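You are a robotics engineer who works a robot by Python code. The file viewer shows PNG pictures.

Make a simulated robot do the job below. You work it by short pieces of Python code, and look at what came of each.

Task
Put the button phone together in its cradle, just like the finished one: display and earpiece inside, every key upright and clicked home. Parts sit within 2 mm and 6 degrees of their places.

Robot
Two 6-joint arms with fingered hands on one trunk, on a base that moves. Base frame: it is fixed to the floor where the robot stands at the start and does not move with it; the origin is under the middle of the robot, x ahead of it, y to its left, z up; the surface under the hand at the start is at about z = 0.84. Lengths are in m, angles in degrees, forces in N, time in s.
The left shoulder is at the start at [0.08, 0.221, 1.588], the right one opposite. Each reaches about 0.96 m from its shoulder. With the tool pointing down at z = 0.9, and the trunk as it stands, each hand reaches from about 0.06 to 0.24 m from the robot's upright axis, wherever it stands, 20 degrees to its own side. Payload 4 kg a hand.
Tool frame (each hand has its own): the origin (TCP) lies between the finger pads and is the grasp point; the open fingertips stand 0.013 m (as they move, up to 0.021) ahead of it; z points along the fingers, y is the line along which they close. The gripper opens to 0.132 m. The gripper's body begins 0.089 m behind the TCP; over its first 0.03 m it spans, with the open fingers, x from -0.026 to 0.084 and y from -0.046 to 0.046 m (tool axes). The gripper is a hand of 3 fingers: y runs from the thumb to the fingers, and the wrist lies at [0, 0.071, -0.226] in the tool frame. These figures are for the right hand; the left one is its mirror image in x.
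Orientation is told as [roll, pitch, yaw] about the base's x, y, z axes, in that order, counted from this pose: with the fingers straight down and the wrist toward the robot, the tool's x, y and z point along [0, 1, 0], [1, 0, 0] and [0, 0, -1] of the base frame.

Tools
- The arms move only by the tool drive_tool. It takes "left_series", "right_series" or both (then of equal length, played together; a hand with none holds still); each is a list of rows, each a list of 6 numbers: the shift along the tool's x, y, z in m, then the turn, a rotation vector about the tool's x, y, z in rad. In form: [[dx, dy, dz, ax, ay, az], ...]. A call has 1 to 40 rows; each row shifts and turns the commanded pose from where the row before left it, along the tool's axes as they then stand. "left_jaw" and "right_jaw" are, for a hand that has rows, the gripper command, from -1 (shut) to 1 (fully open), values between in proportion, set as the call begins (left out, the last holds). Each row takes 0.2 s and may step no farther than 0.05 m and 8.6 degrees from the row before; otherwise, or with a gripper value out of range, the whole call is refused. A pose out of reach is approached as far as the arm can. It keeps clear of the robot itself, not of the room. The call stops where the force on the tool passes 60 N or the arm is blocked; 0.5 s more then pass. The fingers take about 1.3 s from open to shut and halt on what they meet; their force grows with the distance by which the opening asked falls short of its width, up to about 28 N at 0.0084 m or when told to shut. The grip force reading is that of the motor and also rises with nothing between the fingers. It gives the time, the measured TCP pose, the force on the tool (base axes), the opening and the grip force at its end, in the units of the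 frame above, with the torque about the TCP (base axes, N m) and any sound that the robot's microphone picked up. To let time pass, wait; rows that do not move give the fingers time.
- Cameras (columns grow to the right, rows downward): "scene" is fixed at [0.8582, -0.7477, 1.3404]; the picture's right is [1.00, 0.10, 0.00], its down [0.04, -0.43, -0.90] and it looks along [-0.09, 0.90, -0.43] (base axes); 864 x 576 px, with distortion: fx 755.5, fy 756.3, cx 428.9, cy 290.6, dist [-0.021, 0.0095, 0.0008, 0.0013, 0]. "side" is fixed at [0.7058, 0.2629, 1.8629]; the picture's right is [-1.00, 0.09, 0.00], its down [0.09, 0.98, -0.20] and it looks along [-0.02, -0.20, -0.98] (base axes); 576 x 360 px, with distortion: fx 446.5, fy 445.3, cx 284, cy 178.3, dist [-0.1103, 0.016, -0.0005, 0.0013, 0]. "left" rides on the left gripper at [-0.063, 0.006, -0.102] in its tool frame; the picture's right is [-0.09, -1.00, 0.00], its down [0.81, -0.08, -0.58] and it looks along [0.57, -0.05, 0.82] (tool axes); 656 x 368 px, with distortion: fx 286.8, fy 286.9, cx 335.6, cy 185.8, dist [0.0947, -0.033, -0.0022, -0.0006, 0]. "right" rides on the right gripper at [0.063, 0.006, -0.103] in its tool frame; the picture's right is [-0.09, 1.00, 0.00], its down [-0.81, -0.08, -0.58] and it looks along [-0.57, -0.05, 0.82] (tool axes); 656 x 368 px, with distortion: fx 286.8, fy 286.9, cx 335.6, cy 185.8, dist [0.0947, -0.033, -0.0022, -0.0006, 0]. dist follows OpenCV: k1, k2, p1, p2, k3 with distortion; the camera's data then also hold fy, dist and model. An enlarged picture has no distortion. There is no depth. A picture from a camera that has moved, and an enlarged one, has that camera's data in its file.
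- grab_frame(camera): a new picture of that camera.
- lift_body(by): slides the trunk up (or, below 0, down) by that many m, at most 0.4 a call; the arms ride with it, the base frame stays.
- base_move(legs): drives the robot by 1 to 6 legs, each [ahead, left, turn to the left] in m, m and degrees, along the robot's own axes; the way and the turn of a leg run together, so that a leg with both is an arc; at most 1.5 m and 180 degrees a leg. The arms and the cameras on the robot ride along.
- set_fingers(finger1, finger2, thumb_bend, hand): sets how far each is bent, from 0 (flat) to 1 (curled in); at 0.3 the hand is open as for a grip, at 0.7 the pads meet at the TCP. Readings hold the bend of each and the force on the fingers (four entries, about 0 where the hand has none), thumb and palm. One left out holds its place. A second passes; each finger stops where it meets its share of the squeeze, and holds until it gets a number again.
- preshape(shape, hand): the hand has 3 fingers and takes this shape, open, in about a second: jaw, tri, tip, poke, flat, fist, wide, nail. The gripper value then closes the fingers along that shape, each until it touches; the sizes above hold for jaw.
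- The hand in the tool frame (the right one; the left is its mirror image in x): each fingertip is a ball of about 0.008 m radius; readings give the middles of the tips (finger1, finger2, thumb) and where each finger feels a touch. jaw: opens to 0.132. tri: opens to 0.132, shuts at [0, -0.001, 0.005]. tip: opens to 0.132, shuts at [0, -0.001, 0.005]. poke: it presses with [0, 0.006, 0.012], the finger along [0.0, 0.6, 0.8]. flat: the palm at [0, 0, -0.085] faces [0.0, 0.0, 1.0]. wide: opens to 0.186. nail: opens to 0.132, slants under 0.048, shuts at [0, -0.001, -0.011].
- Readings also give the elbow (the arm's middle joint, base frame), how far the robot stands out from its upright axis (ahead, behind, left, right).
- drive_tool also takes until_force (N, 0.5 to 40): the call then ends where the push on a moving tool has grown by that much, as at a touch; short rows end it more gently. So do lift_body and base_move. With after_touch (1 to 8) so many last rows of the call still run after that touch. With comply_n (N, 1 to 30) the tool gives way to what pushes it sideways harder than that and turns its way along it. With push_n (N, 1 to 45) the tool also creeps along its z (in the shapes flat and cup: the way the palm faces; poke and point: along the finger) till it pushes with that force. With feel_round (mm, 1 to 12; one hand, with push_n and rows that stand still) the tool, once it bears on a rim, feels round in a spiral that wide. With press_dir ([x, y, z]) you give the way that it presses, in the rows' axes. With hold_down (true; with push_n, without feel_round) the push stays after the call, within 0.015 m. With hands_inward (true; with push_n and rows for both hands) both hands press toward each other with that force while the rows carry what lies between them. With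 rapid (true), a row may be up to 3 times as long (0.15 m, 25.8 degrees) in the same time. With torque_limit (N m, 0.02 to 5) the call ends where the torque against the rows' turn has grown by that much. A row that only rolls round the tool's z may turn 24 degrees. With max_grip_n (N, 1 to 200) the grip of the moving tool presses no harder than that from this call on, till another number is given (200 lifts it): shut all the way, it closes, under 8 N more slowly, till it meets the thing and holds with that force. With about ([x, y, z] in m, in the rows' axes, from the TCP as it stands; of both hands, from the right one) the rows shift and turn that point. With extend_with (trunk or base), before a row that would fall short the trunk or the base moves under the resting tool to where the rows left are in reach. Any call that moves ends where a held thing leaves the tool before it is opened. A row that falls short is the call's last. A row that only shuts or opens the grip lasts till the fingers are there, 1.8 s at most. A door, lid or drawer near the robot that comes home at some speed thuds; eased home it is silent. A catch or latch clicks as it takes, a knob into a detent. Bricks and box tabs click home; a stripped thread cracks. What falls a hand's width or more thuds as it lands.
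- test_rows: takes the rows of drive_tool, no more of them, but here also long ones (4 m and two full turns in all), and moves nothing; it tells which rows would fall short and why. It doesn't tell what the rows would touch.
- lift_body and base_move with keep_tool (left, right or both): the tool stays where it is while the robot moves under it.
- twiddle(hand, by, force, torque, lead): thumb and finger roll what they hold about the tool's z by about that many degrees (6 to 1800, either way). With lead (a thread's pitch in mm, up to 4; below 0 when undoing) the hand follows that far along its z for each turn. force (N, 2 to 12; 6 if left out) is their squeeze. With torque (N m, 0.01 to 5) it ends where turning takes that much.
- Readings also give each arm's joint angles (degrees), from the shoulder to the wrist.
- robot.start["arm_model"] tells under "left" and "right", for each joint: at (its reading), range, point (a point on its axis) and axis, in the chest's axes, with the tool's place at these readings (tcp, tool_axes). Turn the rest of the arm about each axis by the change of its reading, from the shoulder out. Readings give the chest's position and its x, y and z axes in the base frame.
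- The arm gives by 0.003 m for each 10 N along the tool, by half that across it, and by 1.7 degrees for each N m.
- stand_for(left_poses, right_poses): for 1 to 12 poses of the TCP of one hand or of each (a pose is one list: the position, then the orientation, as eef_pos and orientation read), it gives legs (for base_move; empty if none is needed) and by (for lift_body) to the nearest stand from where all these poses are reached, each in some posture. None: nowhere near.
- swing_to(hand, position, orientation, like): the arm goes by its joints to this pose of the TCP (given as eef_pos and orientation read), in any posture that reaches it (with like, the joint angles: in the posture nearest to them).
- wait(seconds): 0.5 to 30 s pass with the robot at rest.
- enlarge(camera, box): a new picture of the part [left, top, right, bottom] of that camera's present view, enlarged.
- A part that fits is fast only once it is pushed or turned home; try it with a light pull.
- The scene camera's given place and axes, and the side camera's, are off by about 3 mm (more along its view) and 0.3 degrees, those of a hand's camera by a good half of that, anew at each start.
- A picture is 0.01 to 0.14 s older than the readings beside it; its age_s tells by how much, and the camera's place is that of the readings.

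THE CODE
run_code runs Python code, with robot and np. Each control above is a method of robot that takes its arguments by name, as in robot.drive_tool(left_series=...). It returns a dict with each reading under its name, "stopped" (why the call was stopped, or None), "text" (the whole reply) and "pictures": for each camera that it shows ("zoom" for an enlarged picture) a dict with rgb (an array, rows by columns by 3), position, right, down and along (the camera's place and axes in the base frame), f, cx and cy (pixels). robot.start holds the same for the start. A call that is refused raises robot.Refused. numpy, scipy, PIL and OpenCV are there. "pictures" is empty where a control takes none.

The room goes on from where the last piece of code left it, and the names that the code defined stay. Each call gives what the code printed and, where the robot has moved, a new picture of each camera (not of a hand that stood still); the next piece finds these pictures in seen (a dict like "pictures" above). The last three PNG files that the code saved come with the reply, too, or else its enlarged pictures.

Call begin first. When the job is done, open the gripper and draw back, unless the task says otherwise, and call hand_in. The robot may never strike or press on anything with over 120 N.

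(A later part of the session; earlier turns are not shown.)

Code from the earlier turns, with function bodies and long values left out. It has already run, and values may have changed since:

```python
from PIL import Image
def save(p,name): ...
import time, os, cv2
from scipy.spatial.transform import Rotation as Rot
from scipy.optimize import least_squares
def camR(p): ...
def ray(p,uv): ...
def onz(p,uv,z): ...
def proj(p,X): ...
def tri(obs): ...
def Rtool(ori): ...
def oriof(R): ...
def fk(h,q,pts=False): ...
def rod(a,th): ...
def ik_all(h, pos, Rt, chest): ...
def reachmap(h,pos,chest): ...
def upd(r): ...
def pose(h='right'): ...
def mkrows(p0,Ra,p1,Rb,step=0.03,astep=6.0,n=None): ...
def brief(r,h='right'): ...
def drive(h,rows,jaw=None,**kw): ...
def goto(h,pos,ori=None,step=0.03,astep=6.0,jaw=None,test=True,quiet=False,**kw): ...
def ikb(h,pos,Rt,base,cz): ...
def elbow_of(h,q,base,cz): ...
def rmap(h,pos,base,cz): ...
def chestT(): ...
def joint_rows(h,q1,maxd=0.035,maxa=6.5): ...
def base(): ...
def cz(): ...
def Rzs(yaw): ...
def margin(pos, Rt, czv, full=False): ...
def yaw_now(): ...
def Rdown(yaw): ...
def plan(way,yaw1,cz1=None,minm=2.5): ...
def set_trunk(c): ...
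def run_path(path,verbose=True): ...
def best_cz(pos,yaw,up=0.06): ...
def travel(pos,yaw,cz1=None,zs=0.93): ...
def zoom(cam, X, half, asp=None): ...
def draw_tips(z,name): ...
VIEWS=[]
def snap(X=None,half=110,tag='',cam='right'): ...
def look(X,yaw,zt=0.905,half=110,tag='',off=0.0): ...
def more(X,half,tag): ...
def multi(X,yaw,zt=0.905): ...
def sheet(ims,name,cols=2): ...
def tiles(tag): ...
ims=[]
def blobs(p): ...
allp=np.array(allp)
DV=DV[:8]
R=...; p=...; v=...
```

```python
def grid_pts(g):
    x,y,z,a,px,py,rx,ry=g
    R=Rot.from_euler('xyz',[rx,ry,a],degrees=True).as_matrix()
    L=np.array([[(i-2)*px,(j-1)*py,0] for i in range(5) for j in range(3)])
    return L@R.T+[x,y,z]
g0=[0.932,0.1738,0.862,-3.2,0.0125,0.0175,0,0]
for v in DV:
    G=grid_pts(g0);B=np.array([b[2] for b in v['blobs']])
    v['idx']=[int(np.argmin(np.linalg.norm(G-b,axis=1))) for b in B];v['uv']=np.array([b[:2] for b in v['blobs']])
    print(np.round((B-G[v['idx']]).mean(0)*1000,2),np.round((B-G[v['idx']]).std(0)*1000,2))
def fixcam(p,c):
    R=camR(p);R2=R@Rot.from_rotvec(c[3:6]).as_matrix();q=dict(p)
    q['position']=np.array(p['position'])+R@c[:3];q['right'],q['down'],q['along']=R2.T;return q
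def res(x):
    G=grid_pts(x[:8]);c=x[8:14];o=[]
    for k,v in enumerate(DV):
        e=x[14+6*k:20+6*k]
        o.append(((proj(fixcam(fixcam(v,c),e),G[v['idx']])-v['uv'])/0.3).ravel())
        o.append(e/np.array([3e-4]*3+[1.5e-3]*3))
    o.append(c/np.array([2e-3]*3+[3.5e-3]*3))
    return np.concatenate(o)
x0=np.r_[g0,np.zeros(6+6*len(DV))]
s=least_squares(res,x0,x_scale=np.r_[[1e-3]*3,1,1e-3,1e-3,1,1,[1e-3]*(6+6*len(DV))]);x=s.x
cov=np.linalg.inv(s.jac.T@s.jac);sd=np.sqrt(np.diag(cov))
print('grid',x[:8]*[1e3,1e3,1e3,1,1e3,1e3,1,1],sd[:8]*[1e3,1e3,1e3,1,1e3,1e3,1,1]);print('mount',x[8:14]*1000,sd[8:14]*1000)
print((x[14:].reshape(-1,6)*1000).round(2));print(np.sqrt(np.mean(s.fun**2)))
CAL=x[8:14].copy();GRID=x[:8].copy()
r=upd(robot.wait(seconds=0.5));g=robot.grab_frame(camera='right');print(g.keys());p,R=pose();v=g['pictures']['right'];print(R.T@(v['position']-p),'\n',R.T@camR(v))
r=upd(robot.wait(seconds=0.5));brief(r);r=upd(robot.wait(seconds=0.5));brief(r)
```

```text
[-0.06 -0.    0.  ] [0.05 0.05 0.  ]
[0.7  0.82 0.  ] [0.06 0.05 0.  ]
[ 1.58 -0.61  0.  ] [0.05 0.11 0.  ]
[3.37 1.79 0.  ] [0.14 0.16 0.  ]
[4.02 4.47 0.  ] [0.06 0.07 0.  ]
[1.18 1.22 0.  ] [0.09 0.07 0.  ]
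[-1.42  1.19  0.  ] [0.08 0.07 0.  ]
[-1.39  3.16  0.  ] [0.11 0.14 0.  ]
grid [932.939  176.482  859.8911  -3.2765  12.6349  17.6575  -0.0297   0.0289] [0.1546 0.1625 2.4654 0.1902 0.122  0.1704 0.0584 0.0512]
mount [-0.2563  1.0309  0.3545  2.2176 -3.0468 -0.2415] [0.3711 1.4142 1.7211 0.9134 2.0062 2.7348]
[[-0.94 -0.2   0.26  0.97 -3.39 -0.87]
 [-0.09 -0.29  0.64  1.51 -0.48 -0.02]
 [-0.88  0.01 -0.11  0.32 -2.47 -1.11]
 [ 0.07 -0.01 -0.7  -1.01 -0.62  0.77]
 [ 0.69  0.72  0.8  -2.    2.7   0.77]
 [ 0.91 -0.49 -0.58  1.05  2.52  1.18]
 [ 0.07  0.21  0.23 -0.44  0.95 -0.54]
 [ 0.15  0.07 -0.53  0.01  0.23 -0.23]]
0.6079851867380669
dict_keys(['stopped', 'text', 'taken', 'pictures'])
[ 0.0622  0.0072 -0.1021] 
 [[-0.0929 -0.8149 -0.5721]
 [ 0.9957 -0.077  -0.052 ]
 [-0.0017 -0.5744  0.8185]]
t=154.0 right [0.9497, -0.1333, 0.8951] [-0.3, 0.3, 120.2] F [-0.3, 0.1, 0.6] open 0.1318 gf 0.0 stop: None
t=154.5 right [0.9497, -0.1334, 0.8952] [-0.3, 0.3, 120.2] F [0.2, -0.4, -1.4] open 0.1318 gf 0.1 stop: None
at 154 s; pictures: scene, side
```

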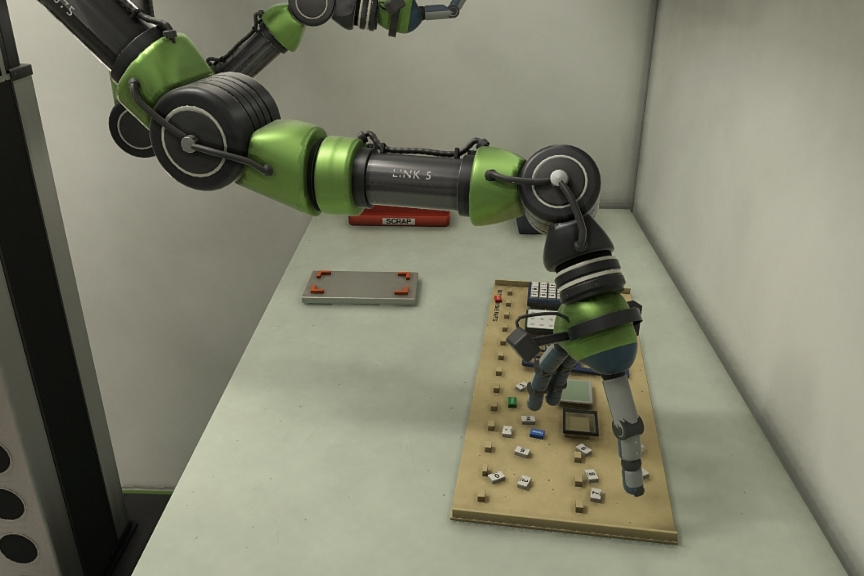

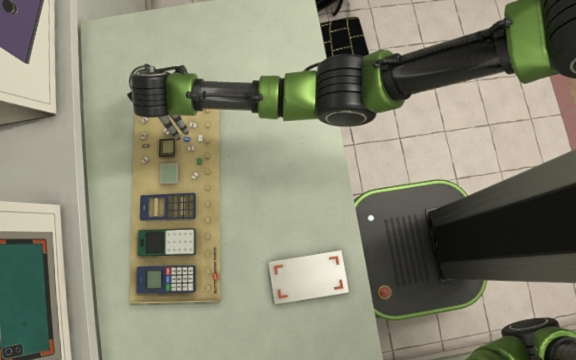

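```python
def res(x):
    G=grid_pts(x[:8]);c=x[8:14];o=[]
    for k,v in enumerate(DV):
        e=x[14+6*k:20+6*k]
        o.append(((proj(fixcam(fixcam(v,c),e),G[v['idx']])-v['uv'])/0.2).ravel())
        o.append(e/np.array([8e-4]*3+[2.5e-3]*3))
    o.append(c/np.array([2e-3]*3+[3.5e-3]*3));o.append([(x[4]-0.0125)/1e-6,x[6]/0.02,x[7]/0.02])
    return np.concatenate(o)
s=least_squares(res,x0,x_scale=np.r_[[1e-3]*3,1,1e-3,1e-3,1,1,[1e-3]*(6+6*len(DV))]);x=s.x
print('grid',x[:8]*[1e3,1e3,1e3,1,1e3,1e3,1,1]);print('mount',x[8:14]*1000);print((x[14:].reshape(-1,6)*1000).round(2))
CAL=x[8:14].copy();GRID=x[:8].copy()
GV=[]   # groups of calibrated views
for k,v in enumerate(DV):
    grp=[w for w in VIEWS if np.allclose(w['position'],v['position'],atol=3e-4)]
    grp=grp+[v['plain']]
    e=x[14+6*k:20+6*k];f=fixcam(fixcam(v,CAL),e);g2=[]
    for w in grp:
        w=dict(w)
        for a in('position','right','down','along'): w[a]=f[a]
        g2.append(w)
    GV.append(g2);print(k,[w['tag'] for w in g2])
def frame(x,y,z,yaw=0,rx=0,ry=0):
    return np.array([x,y,z]),Rot.from_euler('xyz',[rx,ry,yaw],degrees=True).as_matrix()
def ortho(ps,F,xr,yr,z=0.0,s=10,grid=5,raw=False):
    # F=(origin,R); xr,yr in mm ; picture: x to the right, y up
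    if isinstance(ps,dict): ps=[ps]
    xs=np.arange(xr[0],xr[1],1/s);ys=np.arange(yr[1],yr[0],-1/s)
    XX,YY=np.meshgrid(xs,ys);L=np.stack([XX,YY,XX*0+z],-1).reshape(-1,3)/1000
    Wp=L@F[1].T+F[0];out=np.zeros(XX.shape+(3,),np.uint8)
    for p in sorted(ps,key=lambda p:p['f']):
        uv=proj(p,Wp).reshape(XX.shape+(2,)).astype(np.float32)
        H,W=p['rgb'].shape[:2];ok=(uv[...,0]>=0)&(uv[...,0]<=W-1)&(uv[...,1]>=0)&(uv[...,1]<=H-1)
        im=cv2.remap(p['rgb'],uv[...,0],uv[...,1],cv2.INTER_CUBIC);out[ok]=im[ok]
    if raw: return out
    for gx in np.arange(np.ceil(xr[0]/grid)*grid,xr[1],grid):
        u=int(round((gx-xr[0])*s));cv2.line(out,(u,0),(u,6),(255,0,0),1)
        if gx%(2*grid)==0: cv2.putText(out,'%d'%gx,(u-8,18),0,0.38,(255,0,0),1)
        for gy in np.arange(np.ceil(yr[0]/grid)*grid,yr[1],grid):
            v=int(round((yr[1]-gy)*s));out[max(0,v-1):v+1,max(0,u-1):u+1]=(255,0,0)
    for gy in np.arange(np.ceil(yr[0]/grid)*grid,yr[1],grid):
        v=int(round((yr[1]-gy)*s));cv2.line(out,(0,v),(6,v),(255,0,0),1)
        if gy%(2*grid)==0: cv2.putText(out,'%d'%gy,(8,v+4),0,0.38,(255,0,0),1)
    return out
FB=frame(*GRID[:4])
def bright(im,g=0.6): return (255*(im/255.)**g).astype(np.uint8)
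sheet([bright(ortho(GV[k],FB,(-45,110),(-38,38),0,8)) for k in(1,3)],'a.png',1)
sheet([bright(ortho(GV[k],FB,(-45,110),(-38,38),0,8)) for k in(5,7)],'b.png',1)
```

```text
grid [932.9113 176.4088 861.2851  -3.2196  12.5     17.4645  -0.0004   0.0008]
mount [-0.3591  1.7479  1.1512  1.9522 -2.4015 -1.1699]
[[-1.17 -0.22  0.51  0.43 -0.87 -0.78]
 [-0.04 -0.38  0.67  1.24 -0.91 -0.25]
 [-1.33  0.05 -0.16  0.61 -1.2  -0.97]
 [ 0.24  0.09 -0.72 -0.66 -1.39  0.61]
 [ 0.92  0.96  0.91 -1.02  1.5   0.55]
 [ 1.12 -0.62 -0.64  0.53  0.85  0.89]
 [ 0.01  0.25  0.25 -0.46  0.9  -0.52]
 [ 0.2   0.14 -0.63  0.32 -0.1  -0.12]]
0 ['body', 'body']
1 ['domes', 'bodytop', 'grid', 'win', 'finkeys', 'domes']
2 ['domes', 'bodytop', 'grid', 'win', 'finkeys', 'domes']
3 ['domes', 'bodytop', 'grid', 'win', 'finkeys', 'domes']
4 ['domes', 'bodytop', 'grid', 'win', 'finkeys', 'domes']
5 ['domes', 'bodytop', 'grid', 'win', 'finkeys', 'domes']
6 ['domes', 'bodytop', 'grid', 'win', 'finkeys', 'domes']
7 ['domes', 'bodytop', 'grid', 'win', 'finkeys', 'domes']
at 154 s; pictures: a.png, b.png
```

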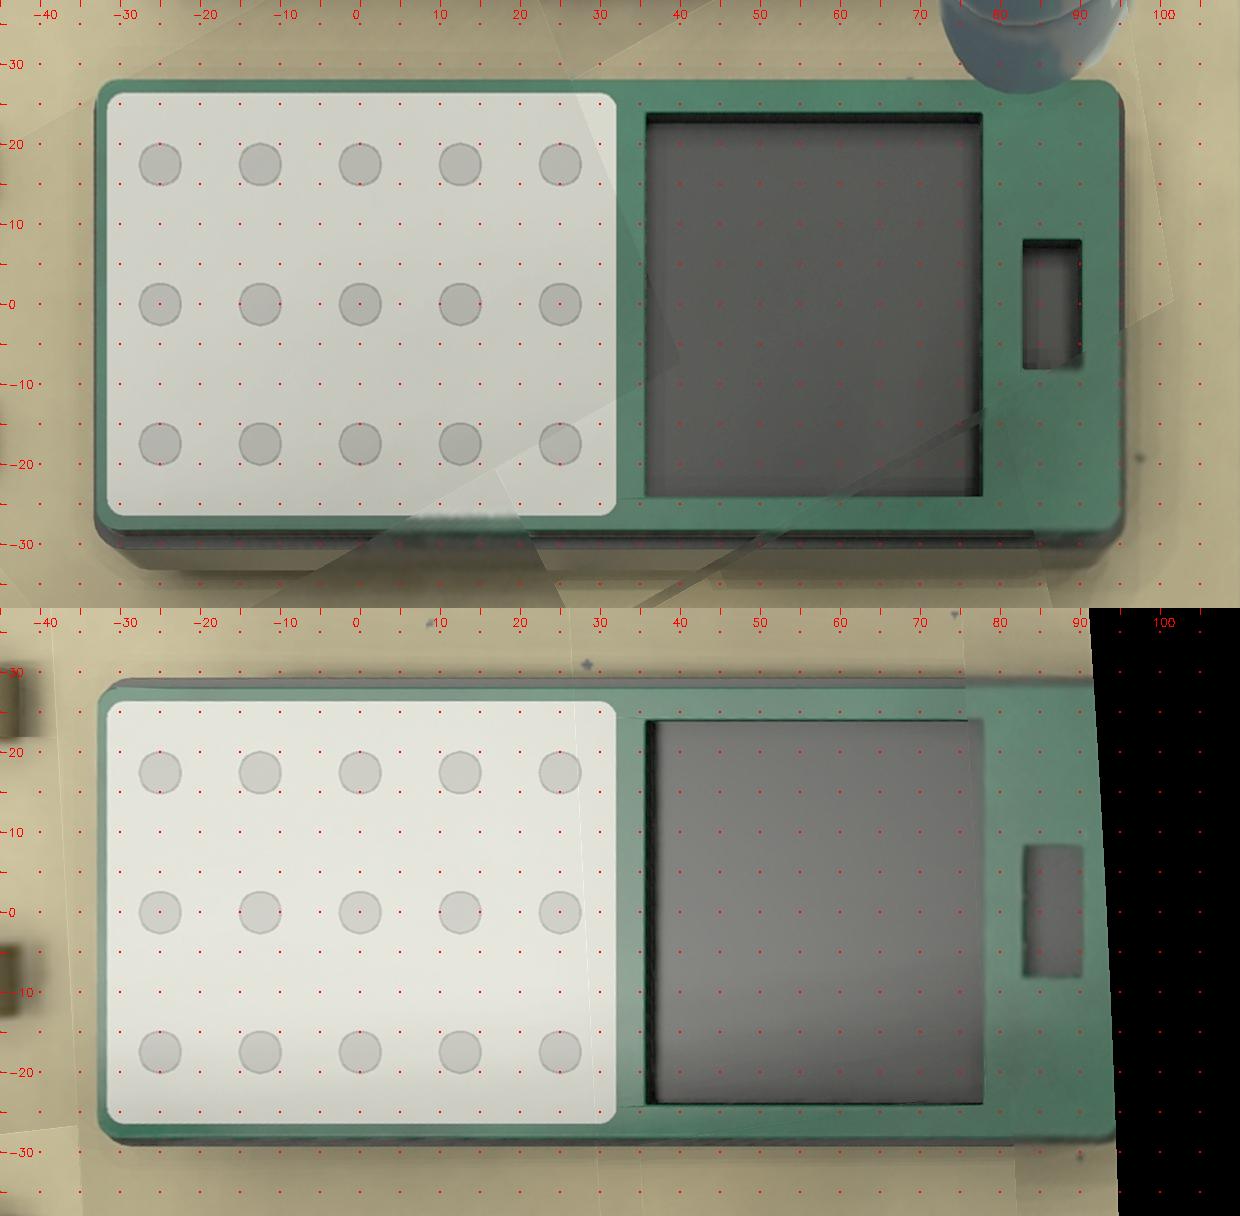

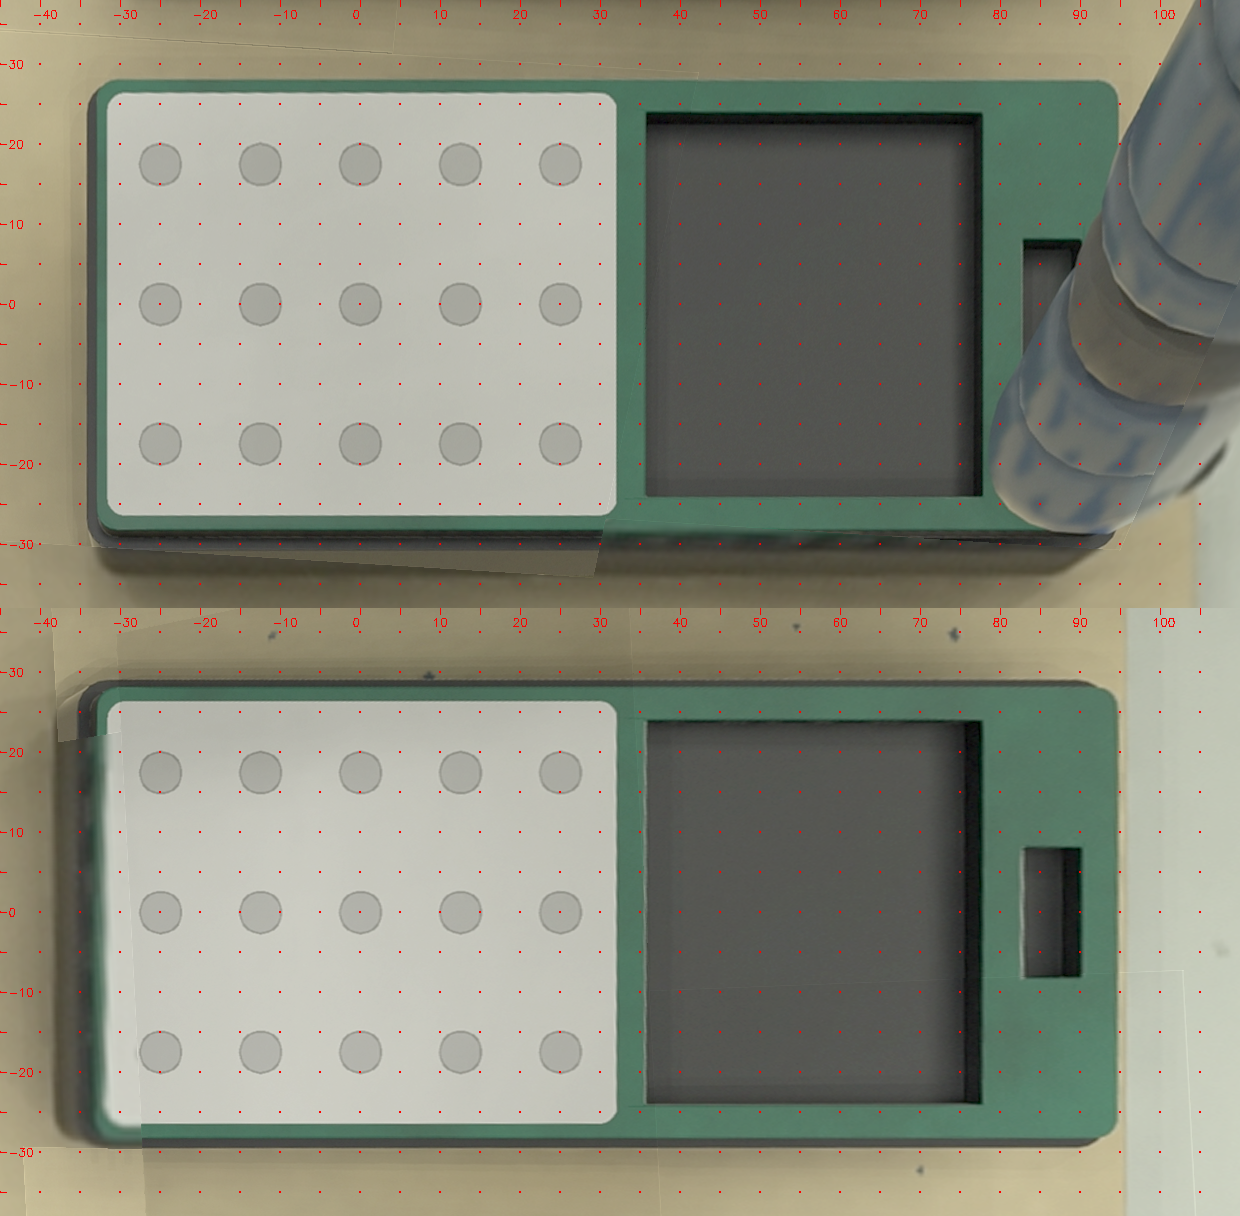

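```python
def rect(x0,x1,y0,y1,z,inset=0.8,hole=False,wall=0):
    # segments in mm: (A,B,outward wall normal,wall height)
    s=-1 if hole else 1;i=inset
    return [((x0+i,y0,z),(x1-i,y0,z),(0,-s,0),wall),((x0+i,y1,z),(x1-i,y1,z),(0,s,0),wall),
            ((x0,y0+i,z),(x0,y1-i,z),(-s,0,0),wall),((x1,y0+i,z),(x1,y1-i,z),(s,0,0),wall)]
def place(segs,F):
    A=np.array([s[0] for s in segs],float)/1000@F[1].T+F[0];B=np.array([s[1] for s in segs],float)/1000@F[1].T+F[0]
    N=np.array([s[2] for s in segs],float)@F[1].T;Wl=np.array([s[3] for s in segs],float)[:,None]/1000*(-F[1][:,2])
    return A,B,N,Wl
def cat(*ms): return tuple(np.concatenate(x) for x in zip(*ms))
PLAIN=dict(f=286.8,fy=286.9,cx=335.6,cy=185.8,dist=np.array([0.0947,-0.033,-0.0022,-0.0006,0]))
OPENMASK=np.zeros((368,656),np.uint8)
cv2.fillPoly(OPENMASK,[np.array([(55,368),(52,255),(95,222),(130,165),(150,148),(190,160),(190,250),(212,368)]),np.array([(482,368),(500,260),(486,160),(500,145),(498,105),(530,88),(600,112),(656,170),(656,368)])],1)
def fimg(p):
    if '_f' not in p: p['_f']=cv2.GaussianBlur((p['rgb']/255.).astype(np.float32)**0.6*255,(0,0),0.8)
    return p['_f']
def measure(p,M,r,sp=1.2,thr=2.0,mask=None):
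    A,B,N,Wl=M;L=np.linalg.norm(B-A,axis=1)*1000
    si=np.concatenate([np.full(max(2,int(l/sp)),i) for i,l in enumerate(L)])
    t=np.concatenate([(np.arange(max(2,int(l/sp)))+.5)/max(2,int(l/sp)) for l in L])
    X=A[si]+(B-A)[si]*t[:,None];u=proj(p,X);d=proj(p,X+(B-A)[si]*1e-3)-u;d/=np.linalg.norm(d,axis=1)[:,None];n=np.stack([-d[:,1],d[:,0]],1)
    depth=(X-p['position'])@np.array(p['along']);ppm=p['f']/depth/1000
    H,W=p['rgb'].shape[:2];rp=max(2.0,r*np.median(ppm))
    ok=(u[:,0]>rp+2)&(u[:,0]<W-rp-3)&(u[:,1]>rp+2)&(u[:,1]<H-rp-3)&(depth>0.03)
    vis=((p['position']-X)*N[si]).sum(1)>0
    ww=np.abs(((proj(p,X+Wl[si])-u)*n).sum(1))
    ok&=~(vis&(ww>0.6)&(ww<4.0))
    if mask is not None:
        q=dict(p);q.update(PLAIN);up=np.round(proj(q,X)).astype(int);ok&=mask[np.clip(up[:,1],0,367),np.clip(up[:,0],0,655)]==0
    if p.get('occ') is not None: ok&=~p['occ'](p,X)
    si,t,u,n,d,ppm=si[ok],t[ok],u[ok],n[ok],d[ok],ppm[ok]
    if len(si)==0: return None
    ss=np.arange(-rp-1,rp+1.01,0.5);prof=0
    for a in(-1.5,0,1.5):
        pts=(u+a*d)[:,None,:]+ss[None,:,None]*n[:,None,:]
        prof=prof+cv2.remap(fimg(p),pts[...,0].astype(np.float32),pts[...,1].astype(np.float32),cv2.INTER_LINEAR)/3
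    g=np.linalg.norm(prof[:,2:]-prof[:,:-2],axis=2);s2=ss[1:-1]
    pk=(g[:,1:-1]>=g[:,:-2])&(g[:,1:-1]>g[:,2:])&(g[:,1:-1]>thr)
    sc=np.where(pk,np.minimum(g[:,1:-1],25)**0.5*np.exp(-0.5*(s2[1:-1]/(rp*0.6))**2)[None],0)
    k=sc.argmax(1)+1;ar=np.arange(len(k));good=sc.max(1)>0
    a,b,c=g[ar,k-1],g[ar,k],g[ar,k+1];off=s2[k]+0.5*0.5*(a-c)/np.minimum(a-2*b+c,-1e-6)
    return dict(si=si[good],t=t[good],u=(u+off[:,None]*n)[good],n=n[good],ppm=ppm[good])
def efit(views,model,x0,scale,rs=(1.5,0.8,0.4),prior=None,camfn=None,mask=None,sp=1.2,verbose=True):
    x=np.array(x0,float);scale=np.array(scale,float);xi=x.copy()
    cf=camfn or (lambda v,x,k:v)
    for v in views: fimg(v)
    for r in rs:
        M=model(x);ms=[measure(cf(v,x,k),M,r,sp,mask=mask) for k,v in enumerate(views)]
        def f(y):
            xx=xi+y*scale;A,B,_,_=model(xx);o=[]
            for k,(v,m) in enumerate(zip(views,ms)):
                if m is None or len(m['si'])==0: continue
                X=A[m['si']]+(B-A)[m['si']]*m['t'][:,None]
                o.append(((proj(cf(v,xx,k),X)-m['u'])*m['n']).sum(1)/0.4)
            o=np.concatenate(o);c=max(1.0,r*2.5)
            o=np.sign(o)*c*np.sqrt(np.log1p((o/c)**2))
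            return np.r_[o,y*(1.0 if prior is None else np.array(prior))]
        s=least_squares(f,(x-xi)/scale,max_nfev=30);x=xi+s.x*scale
    n=len(s.fun)-len(x);sd=np.sqrt(np.diag(np.linalg.pinv(s.jac.T@s.jac)))*scale
    info=dict(n=n,inl=float(np.mean(np.abs(s.fun[:n])<1.2)),sd=sd,ms=ms)
    if verbose: print('edges',n,'inliers %.2f'%info['inl'])
    return x,info
def overlay(p,M,col=(255,0,0),im=None,up=1,g=0.7):
    if im is None:
        im=bright(p['rgb'],g)
        if up!=1: im=cv2.resize(im,None,fx=up,fy=up,interpolation=cv2.INTER_CUBIC)
    im=np.ascontiguousarray(im)
    for a,b in zip(M[0],M[1]):
        uv=(proj(p,np.linspace(a,b,6))+.5)*up-.5
        if np.abs(uv).max()<1e4: cv2.polylines(im,[np.round(uv*16).astype(np.int32)],False,col,1,cv2.LINE_AA,4)
    return im
def gv(tag,ks=range(1,8)): return [w for k in ks for w in GV[k][:5] if w['tag']==tag]
# cover corners by hand from two rectified views
FC=frame(0.925,0.10,0.852,0)
sheet([bright(ortho(GV[k],FC,(-45,110),(-38,38),0,8)) for k in(1,7)],'a.png',1)
FF=frame(0.935,0.25,0.868,0)
sheet([bright(ortho(GV[k],FF,(-45,110),(-38,38),0,8)) for k in(1,4)],'b.png',1)
```

```text
at 154 s; pictures: a.png, b.png
```

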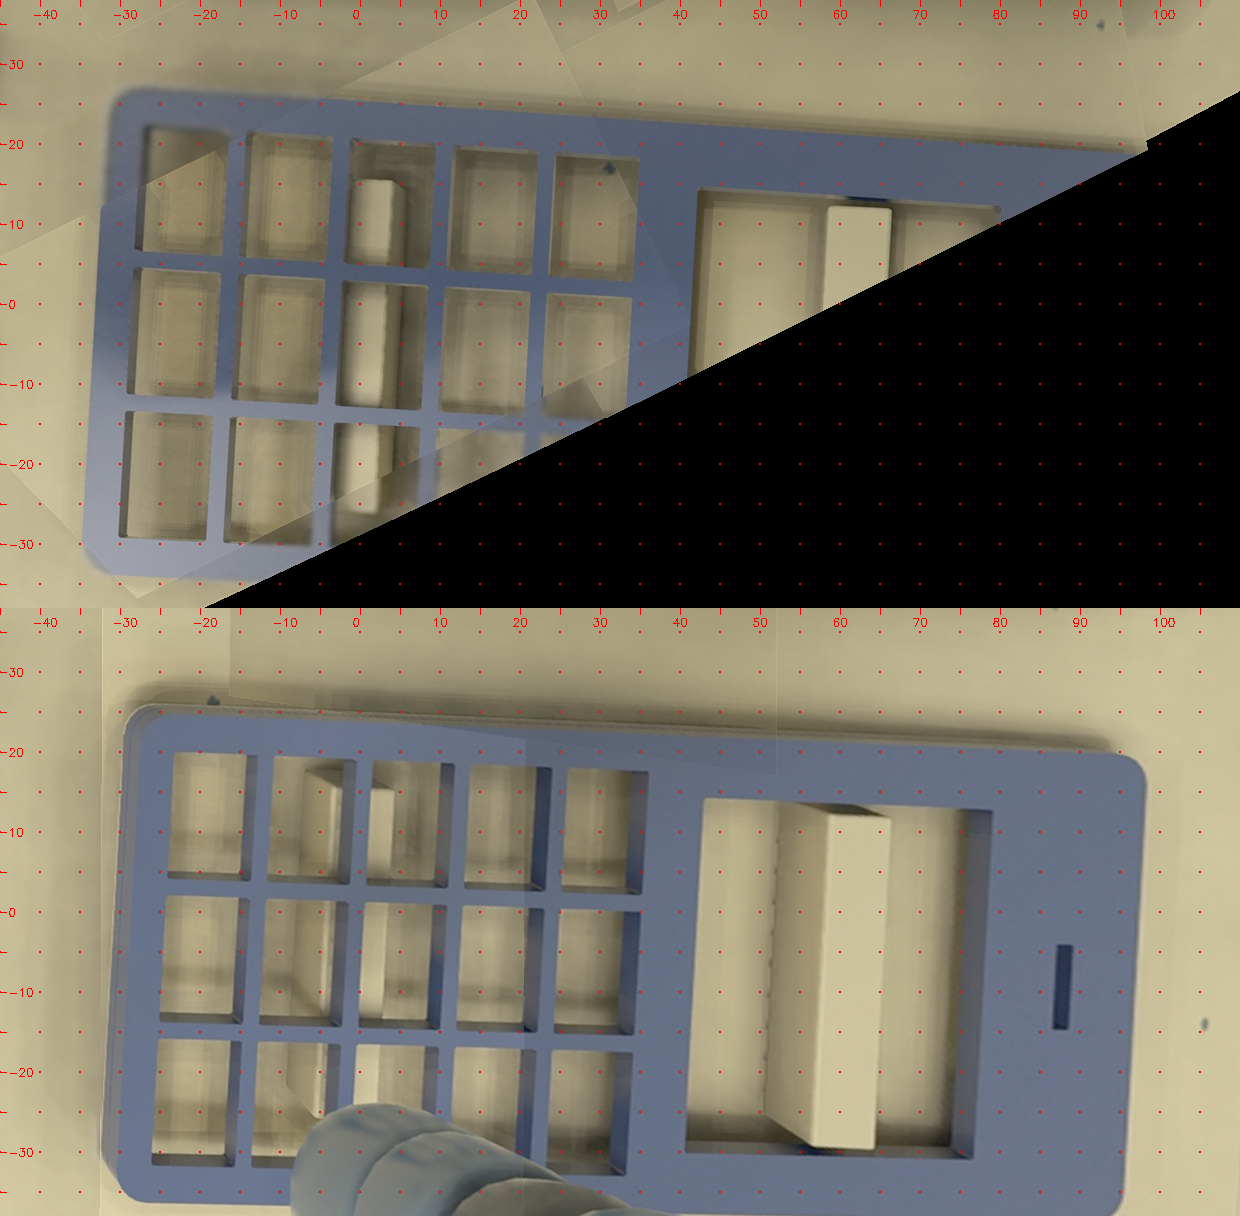

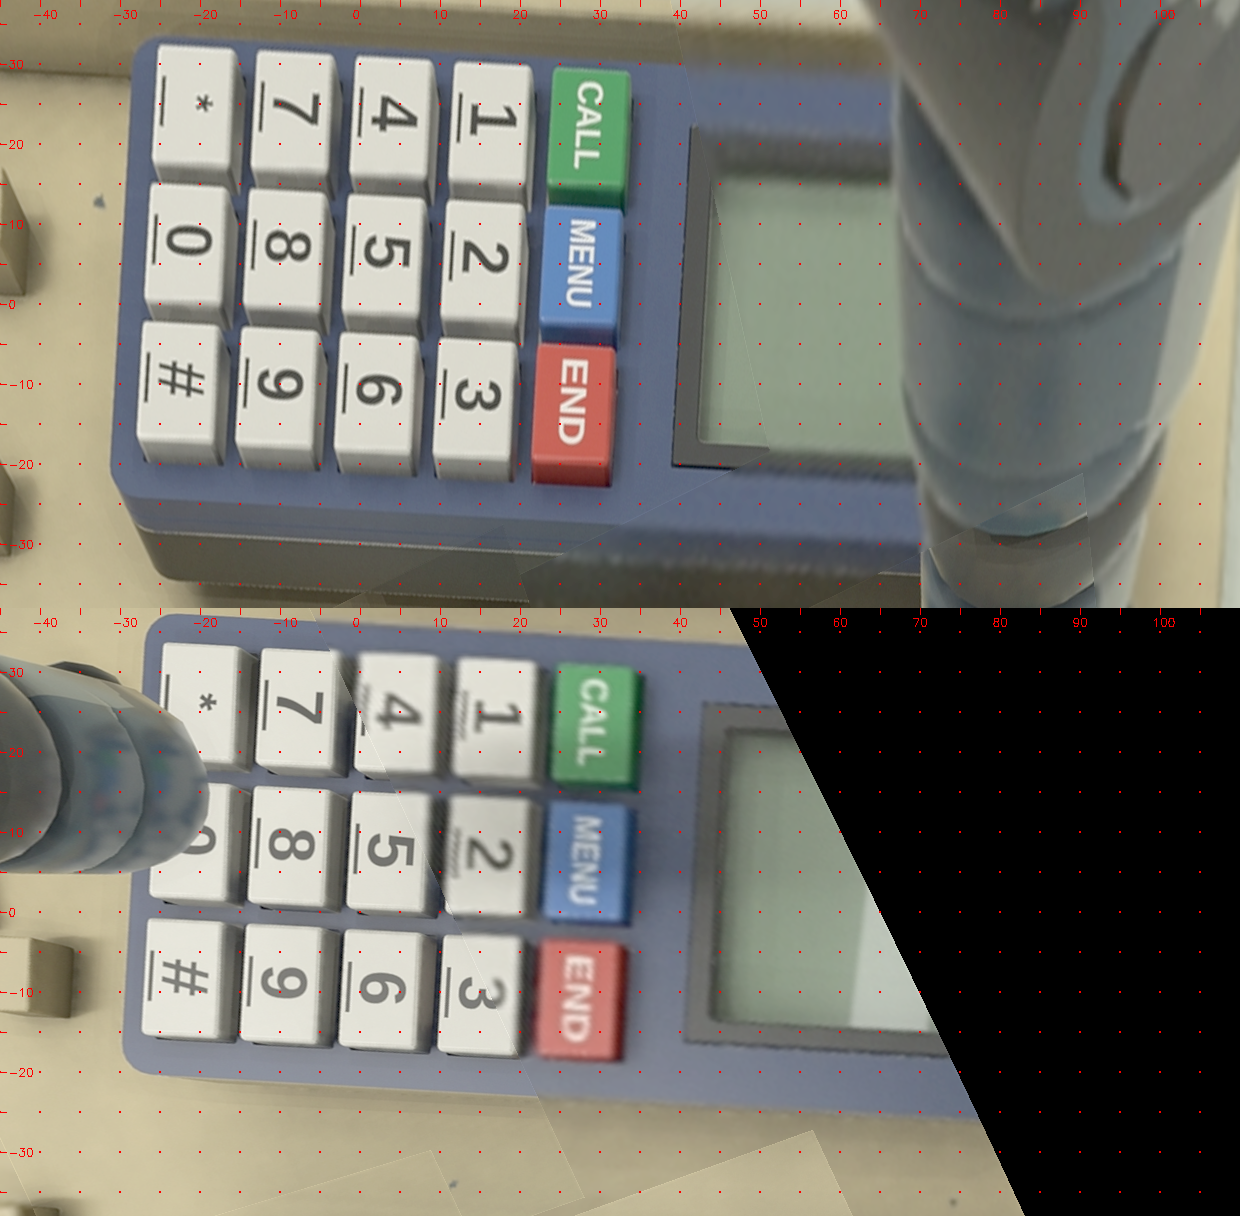

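```python
def op(v,F,x,y,z=0):
    v=v[0] if isinstance(v,list) else v
    return v,proj(v,F[0]+F[1]@np.array([x,y,z])/1000)[0]
for a,b in[((-27,22.3),(-23.3,20)),((-30.1,-29.1),(-26.1,-31.5)),((42.3,14.7),(43,14.3)),((80,12.2),(79.2,12.8)),((66.4,12),(66.3,11.8))]:
    print('cover',tri([op(GV[1],FC,*a),op(GV[7],FC,*b)]))
for a,b in[((3.4,6.5),(3.8,7.7)),((39,-20.2),(40.5,-16)),((-19.4,25),(-19,26.2))]:
    print('fin',tri([op(GV[1],FF,*a),op(GV[4],FF,*b)]))
print('speck',tri([op(GV[3],FB,28.4,31),op(GV[7],FB,8.6,29.5)]),tri([op(GV[3],FB,8.6,36),op(GV[7],FB,-11,34.6)]),tri([op(GV[3],FB,90,-30.6),op(GV[7],FB,70,-32.3)]))
def cover_segs(d):
    hx,hy,x0,x1,wy,w0,w1,wh=d
    s=rect(x0,x1,-wy,wy,0,4.5,False,4)+rect(w0,w1,-wh,wh,0,0.8,True,4)
    for i in range(5):
        for j in range(3):
            cx,cy=(i-2)*12.5,(j-1)*17.47;s+=rect(cx-hx,cx+hx,cy-hy,cy+hy,0,0.8,True,3)
    return s
```

```text
cover (array([0.8999, 0.1213, 0.856 ]), [0.01, 0.01])
cover (array([0.897 , 0.0713, 0.8563]), [0.03, 0.03])
cover (array([0.9673, 0.1146, 0.8528]), [0.01, 0.01])
cover (array([1.0052, 0.1124, 0.851 ]), [0.04, 0.04])
cover (array([0.9913, 0.1119, 0.852 ]), [0.11, 0.11])
fin (array([0.9381, 0.2581, 0.8668]), [0.03, 0.03])
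fin (array([0.974 , 0.2346, 0.8636]), [0.09, 0.09])
fin (array([0.9151, 0.2767, 0.8668]), [0.03, 0.03])
speck (array([0.9554, 0.2093, 0.8454]), [0.01, 0.01]) (array([0.9339, 0.216 , 0.8456]), [0.06, 0.06]) (array([1.0197, 0.1371, 0.8453]), [0.14, 0.14])
at 154 s; pictures: none, as the robot has not moved
```

```python
vs=gv('grid')+gv('win')
def mcov(x): return place(cover_segs(x[6:]),frame(*x[:6]))
x0=[0.9285,0.0947,0.8548,-3.3,0,2.7, 5.3,7.8,-34,96,29.5,38.7,74.8,21.5]
xc,info=efit(vs,mcov,x0,[.002,.002,.002,2,2,2,.5,.5,1,1,1,1,1,1],rs=(1.5,1.0,0.6,0.4),mask=OPENMASK)
print(xc,info['sd'])
sheet([overlay(v,mcov(xc)) for v in (vs[0],vs[2],vs[5],vs[6],vs[9],vs[13])],'a.png')
def body_segs(d):
    x0,x1,wy,p0,p1,ph,e0,e1,eh,w0,w1,wh=d
    return rect(x0,x1,-wy,wy,0,4,False,2)+rect(p0,p1,-ph,ph,0,0.8,True,2.5)+rect(e0,e1,-eh,eh,0,0.8,True,2.5)+rect(w0,w1,-wh,wh,0,3,False,0)
vs=gv('domes')+gv('bodytop')
xb,info=efit(vs,lambda x:place(body_segs(x[1:]),frame(GRID[0],GRID[1],x[0],GRID[3])),[GRID[2],-33,95,28,35.7,77.8,24,82.8,90.2,8.1,-31.6,32,26.4],[.001]+[.5]*12,rs=(0.5,0.4),mask=OPENMASK)
print(xb,info['sd'])
```

```text
edges 4847 inliers 0.97
[  0.9285   0.0947   0.8548  -3.2128   0.0251   2.9628   5.244    7.7279 -34.4966  96.3994  29.751   38.2616  74.2877  22.1081] [0.     0.     0.     0.0026 0.0083 0.005  0.0016 0.002  0.0047 0.0132 0.0028 0.0096 0.0077 0.005 ]
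edges 3531 inliers 0.91
[  0.8613 -32.9283  94.7405  28.1346  35.5849  77.8266  24.0663  82.8153  90.1997   8.1785 -31.6781  31.9727  26.4091] [0.     0.0051 0.0142 0.0027 0.0054 0.0055 0.0045 0.0226 0.0147 0.0187 0.0048 0.0034 0.0025]
at 154 s; pictures: a.png
```

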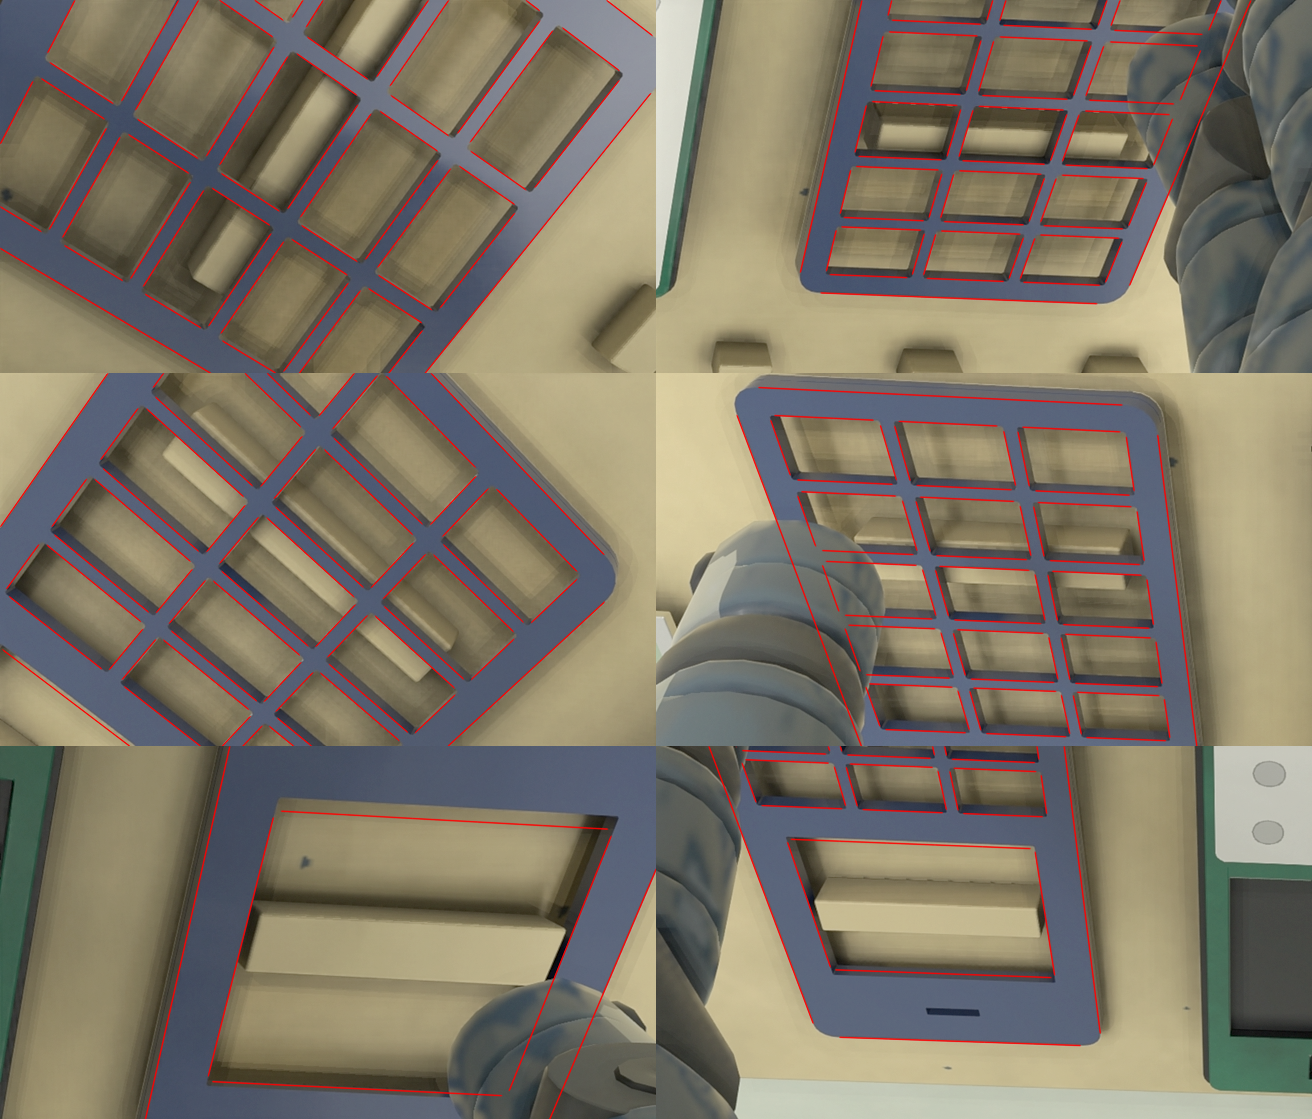

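```python
x0=xc.copy();x0[12]=75.8
xc,info=efit(gv('grid')+gv('win'),mcov,x0,[.002,.002,.002,2,2,2,.5,.5,1,1,1,1,1,1],rs=(1.0,0.6,0.4),mask=OPENMASK);print(xc)
COVD=xc[6:].copy();BODD=xb[1:].copy()
KV=[]
for v in VIEWS:
    if v['tag']=='keys':
        if KV and np.allclose(KV[-1][0]['position'],v['position'],atol=3e-4): KV[-1].append(v)
        else: KV.append([v])
KV=[[fixcam(w,CAL) for w in g+[g[0]['plain']]] for g in KV];print([len(g) for g in KV])
FT=frame(0.85,0,0.851,0)
def rot90(im): return im
Image.fromarray(bright(ortho(KV[5],FT,(0,185),(-170,50),0,6),0.8)).save('a.png')
Image.fromarray(bright(ortho(KV[8],FT,(0,185),(-170,50),0,6),0.8)).save('b.png')
```

```text
edges 4898 inliers 0.97
[  0.9285   0.0947   0.8548  -3.2134   0.0268   2.9642   5.244    7.7279 -34.4967  96.4019  29.7514  38.2612  75.8793  22.1065]
[7, 7, 7, 7, 7, 7, 7, 7, 7, 7]
at 154 s; pictures: a.png, b.png
```

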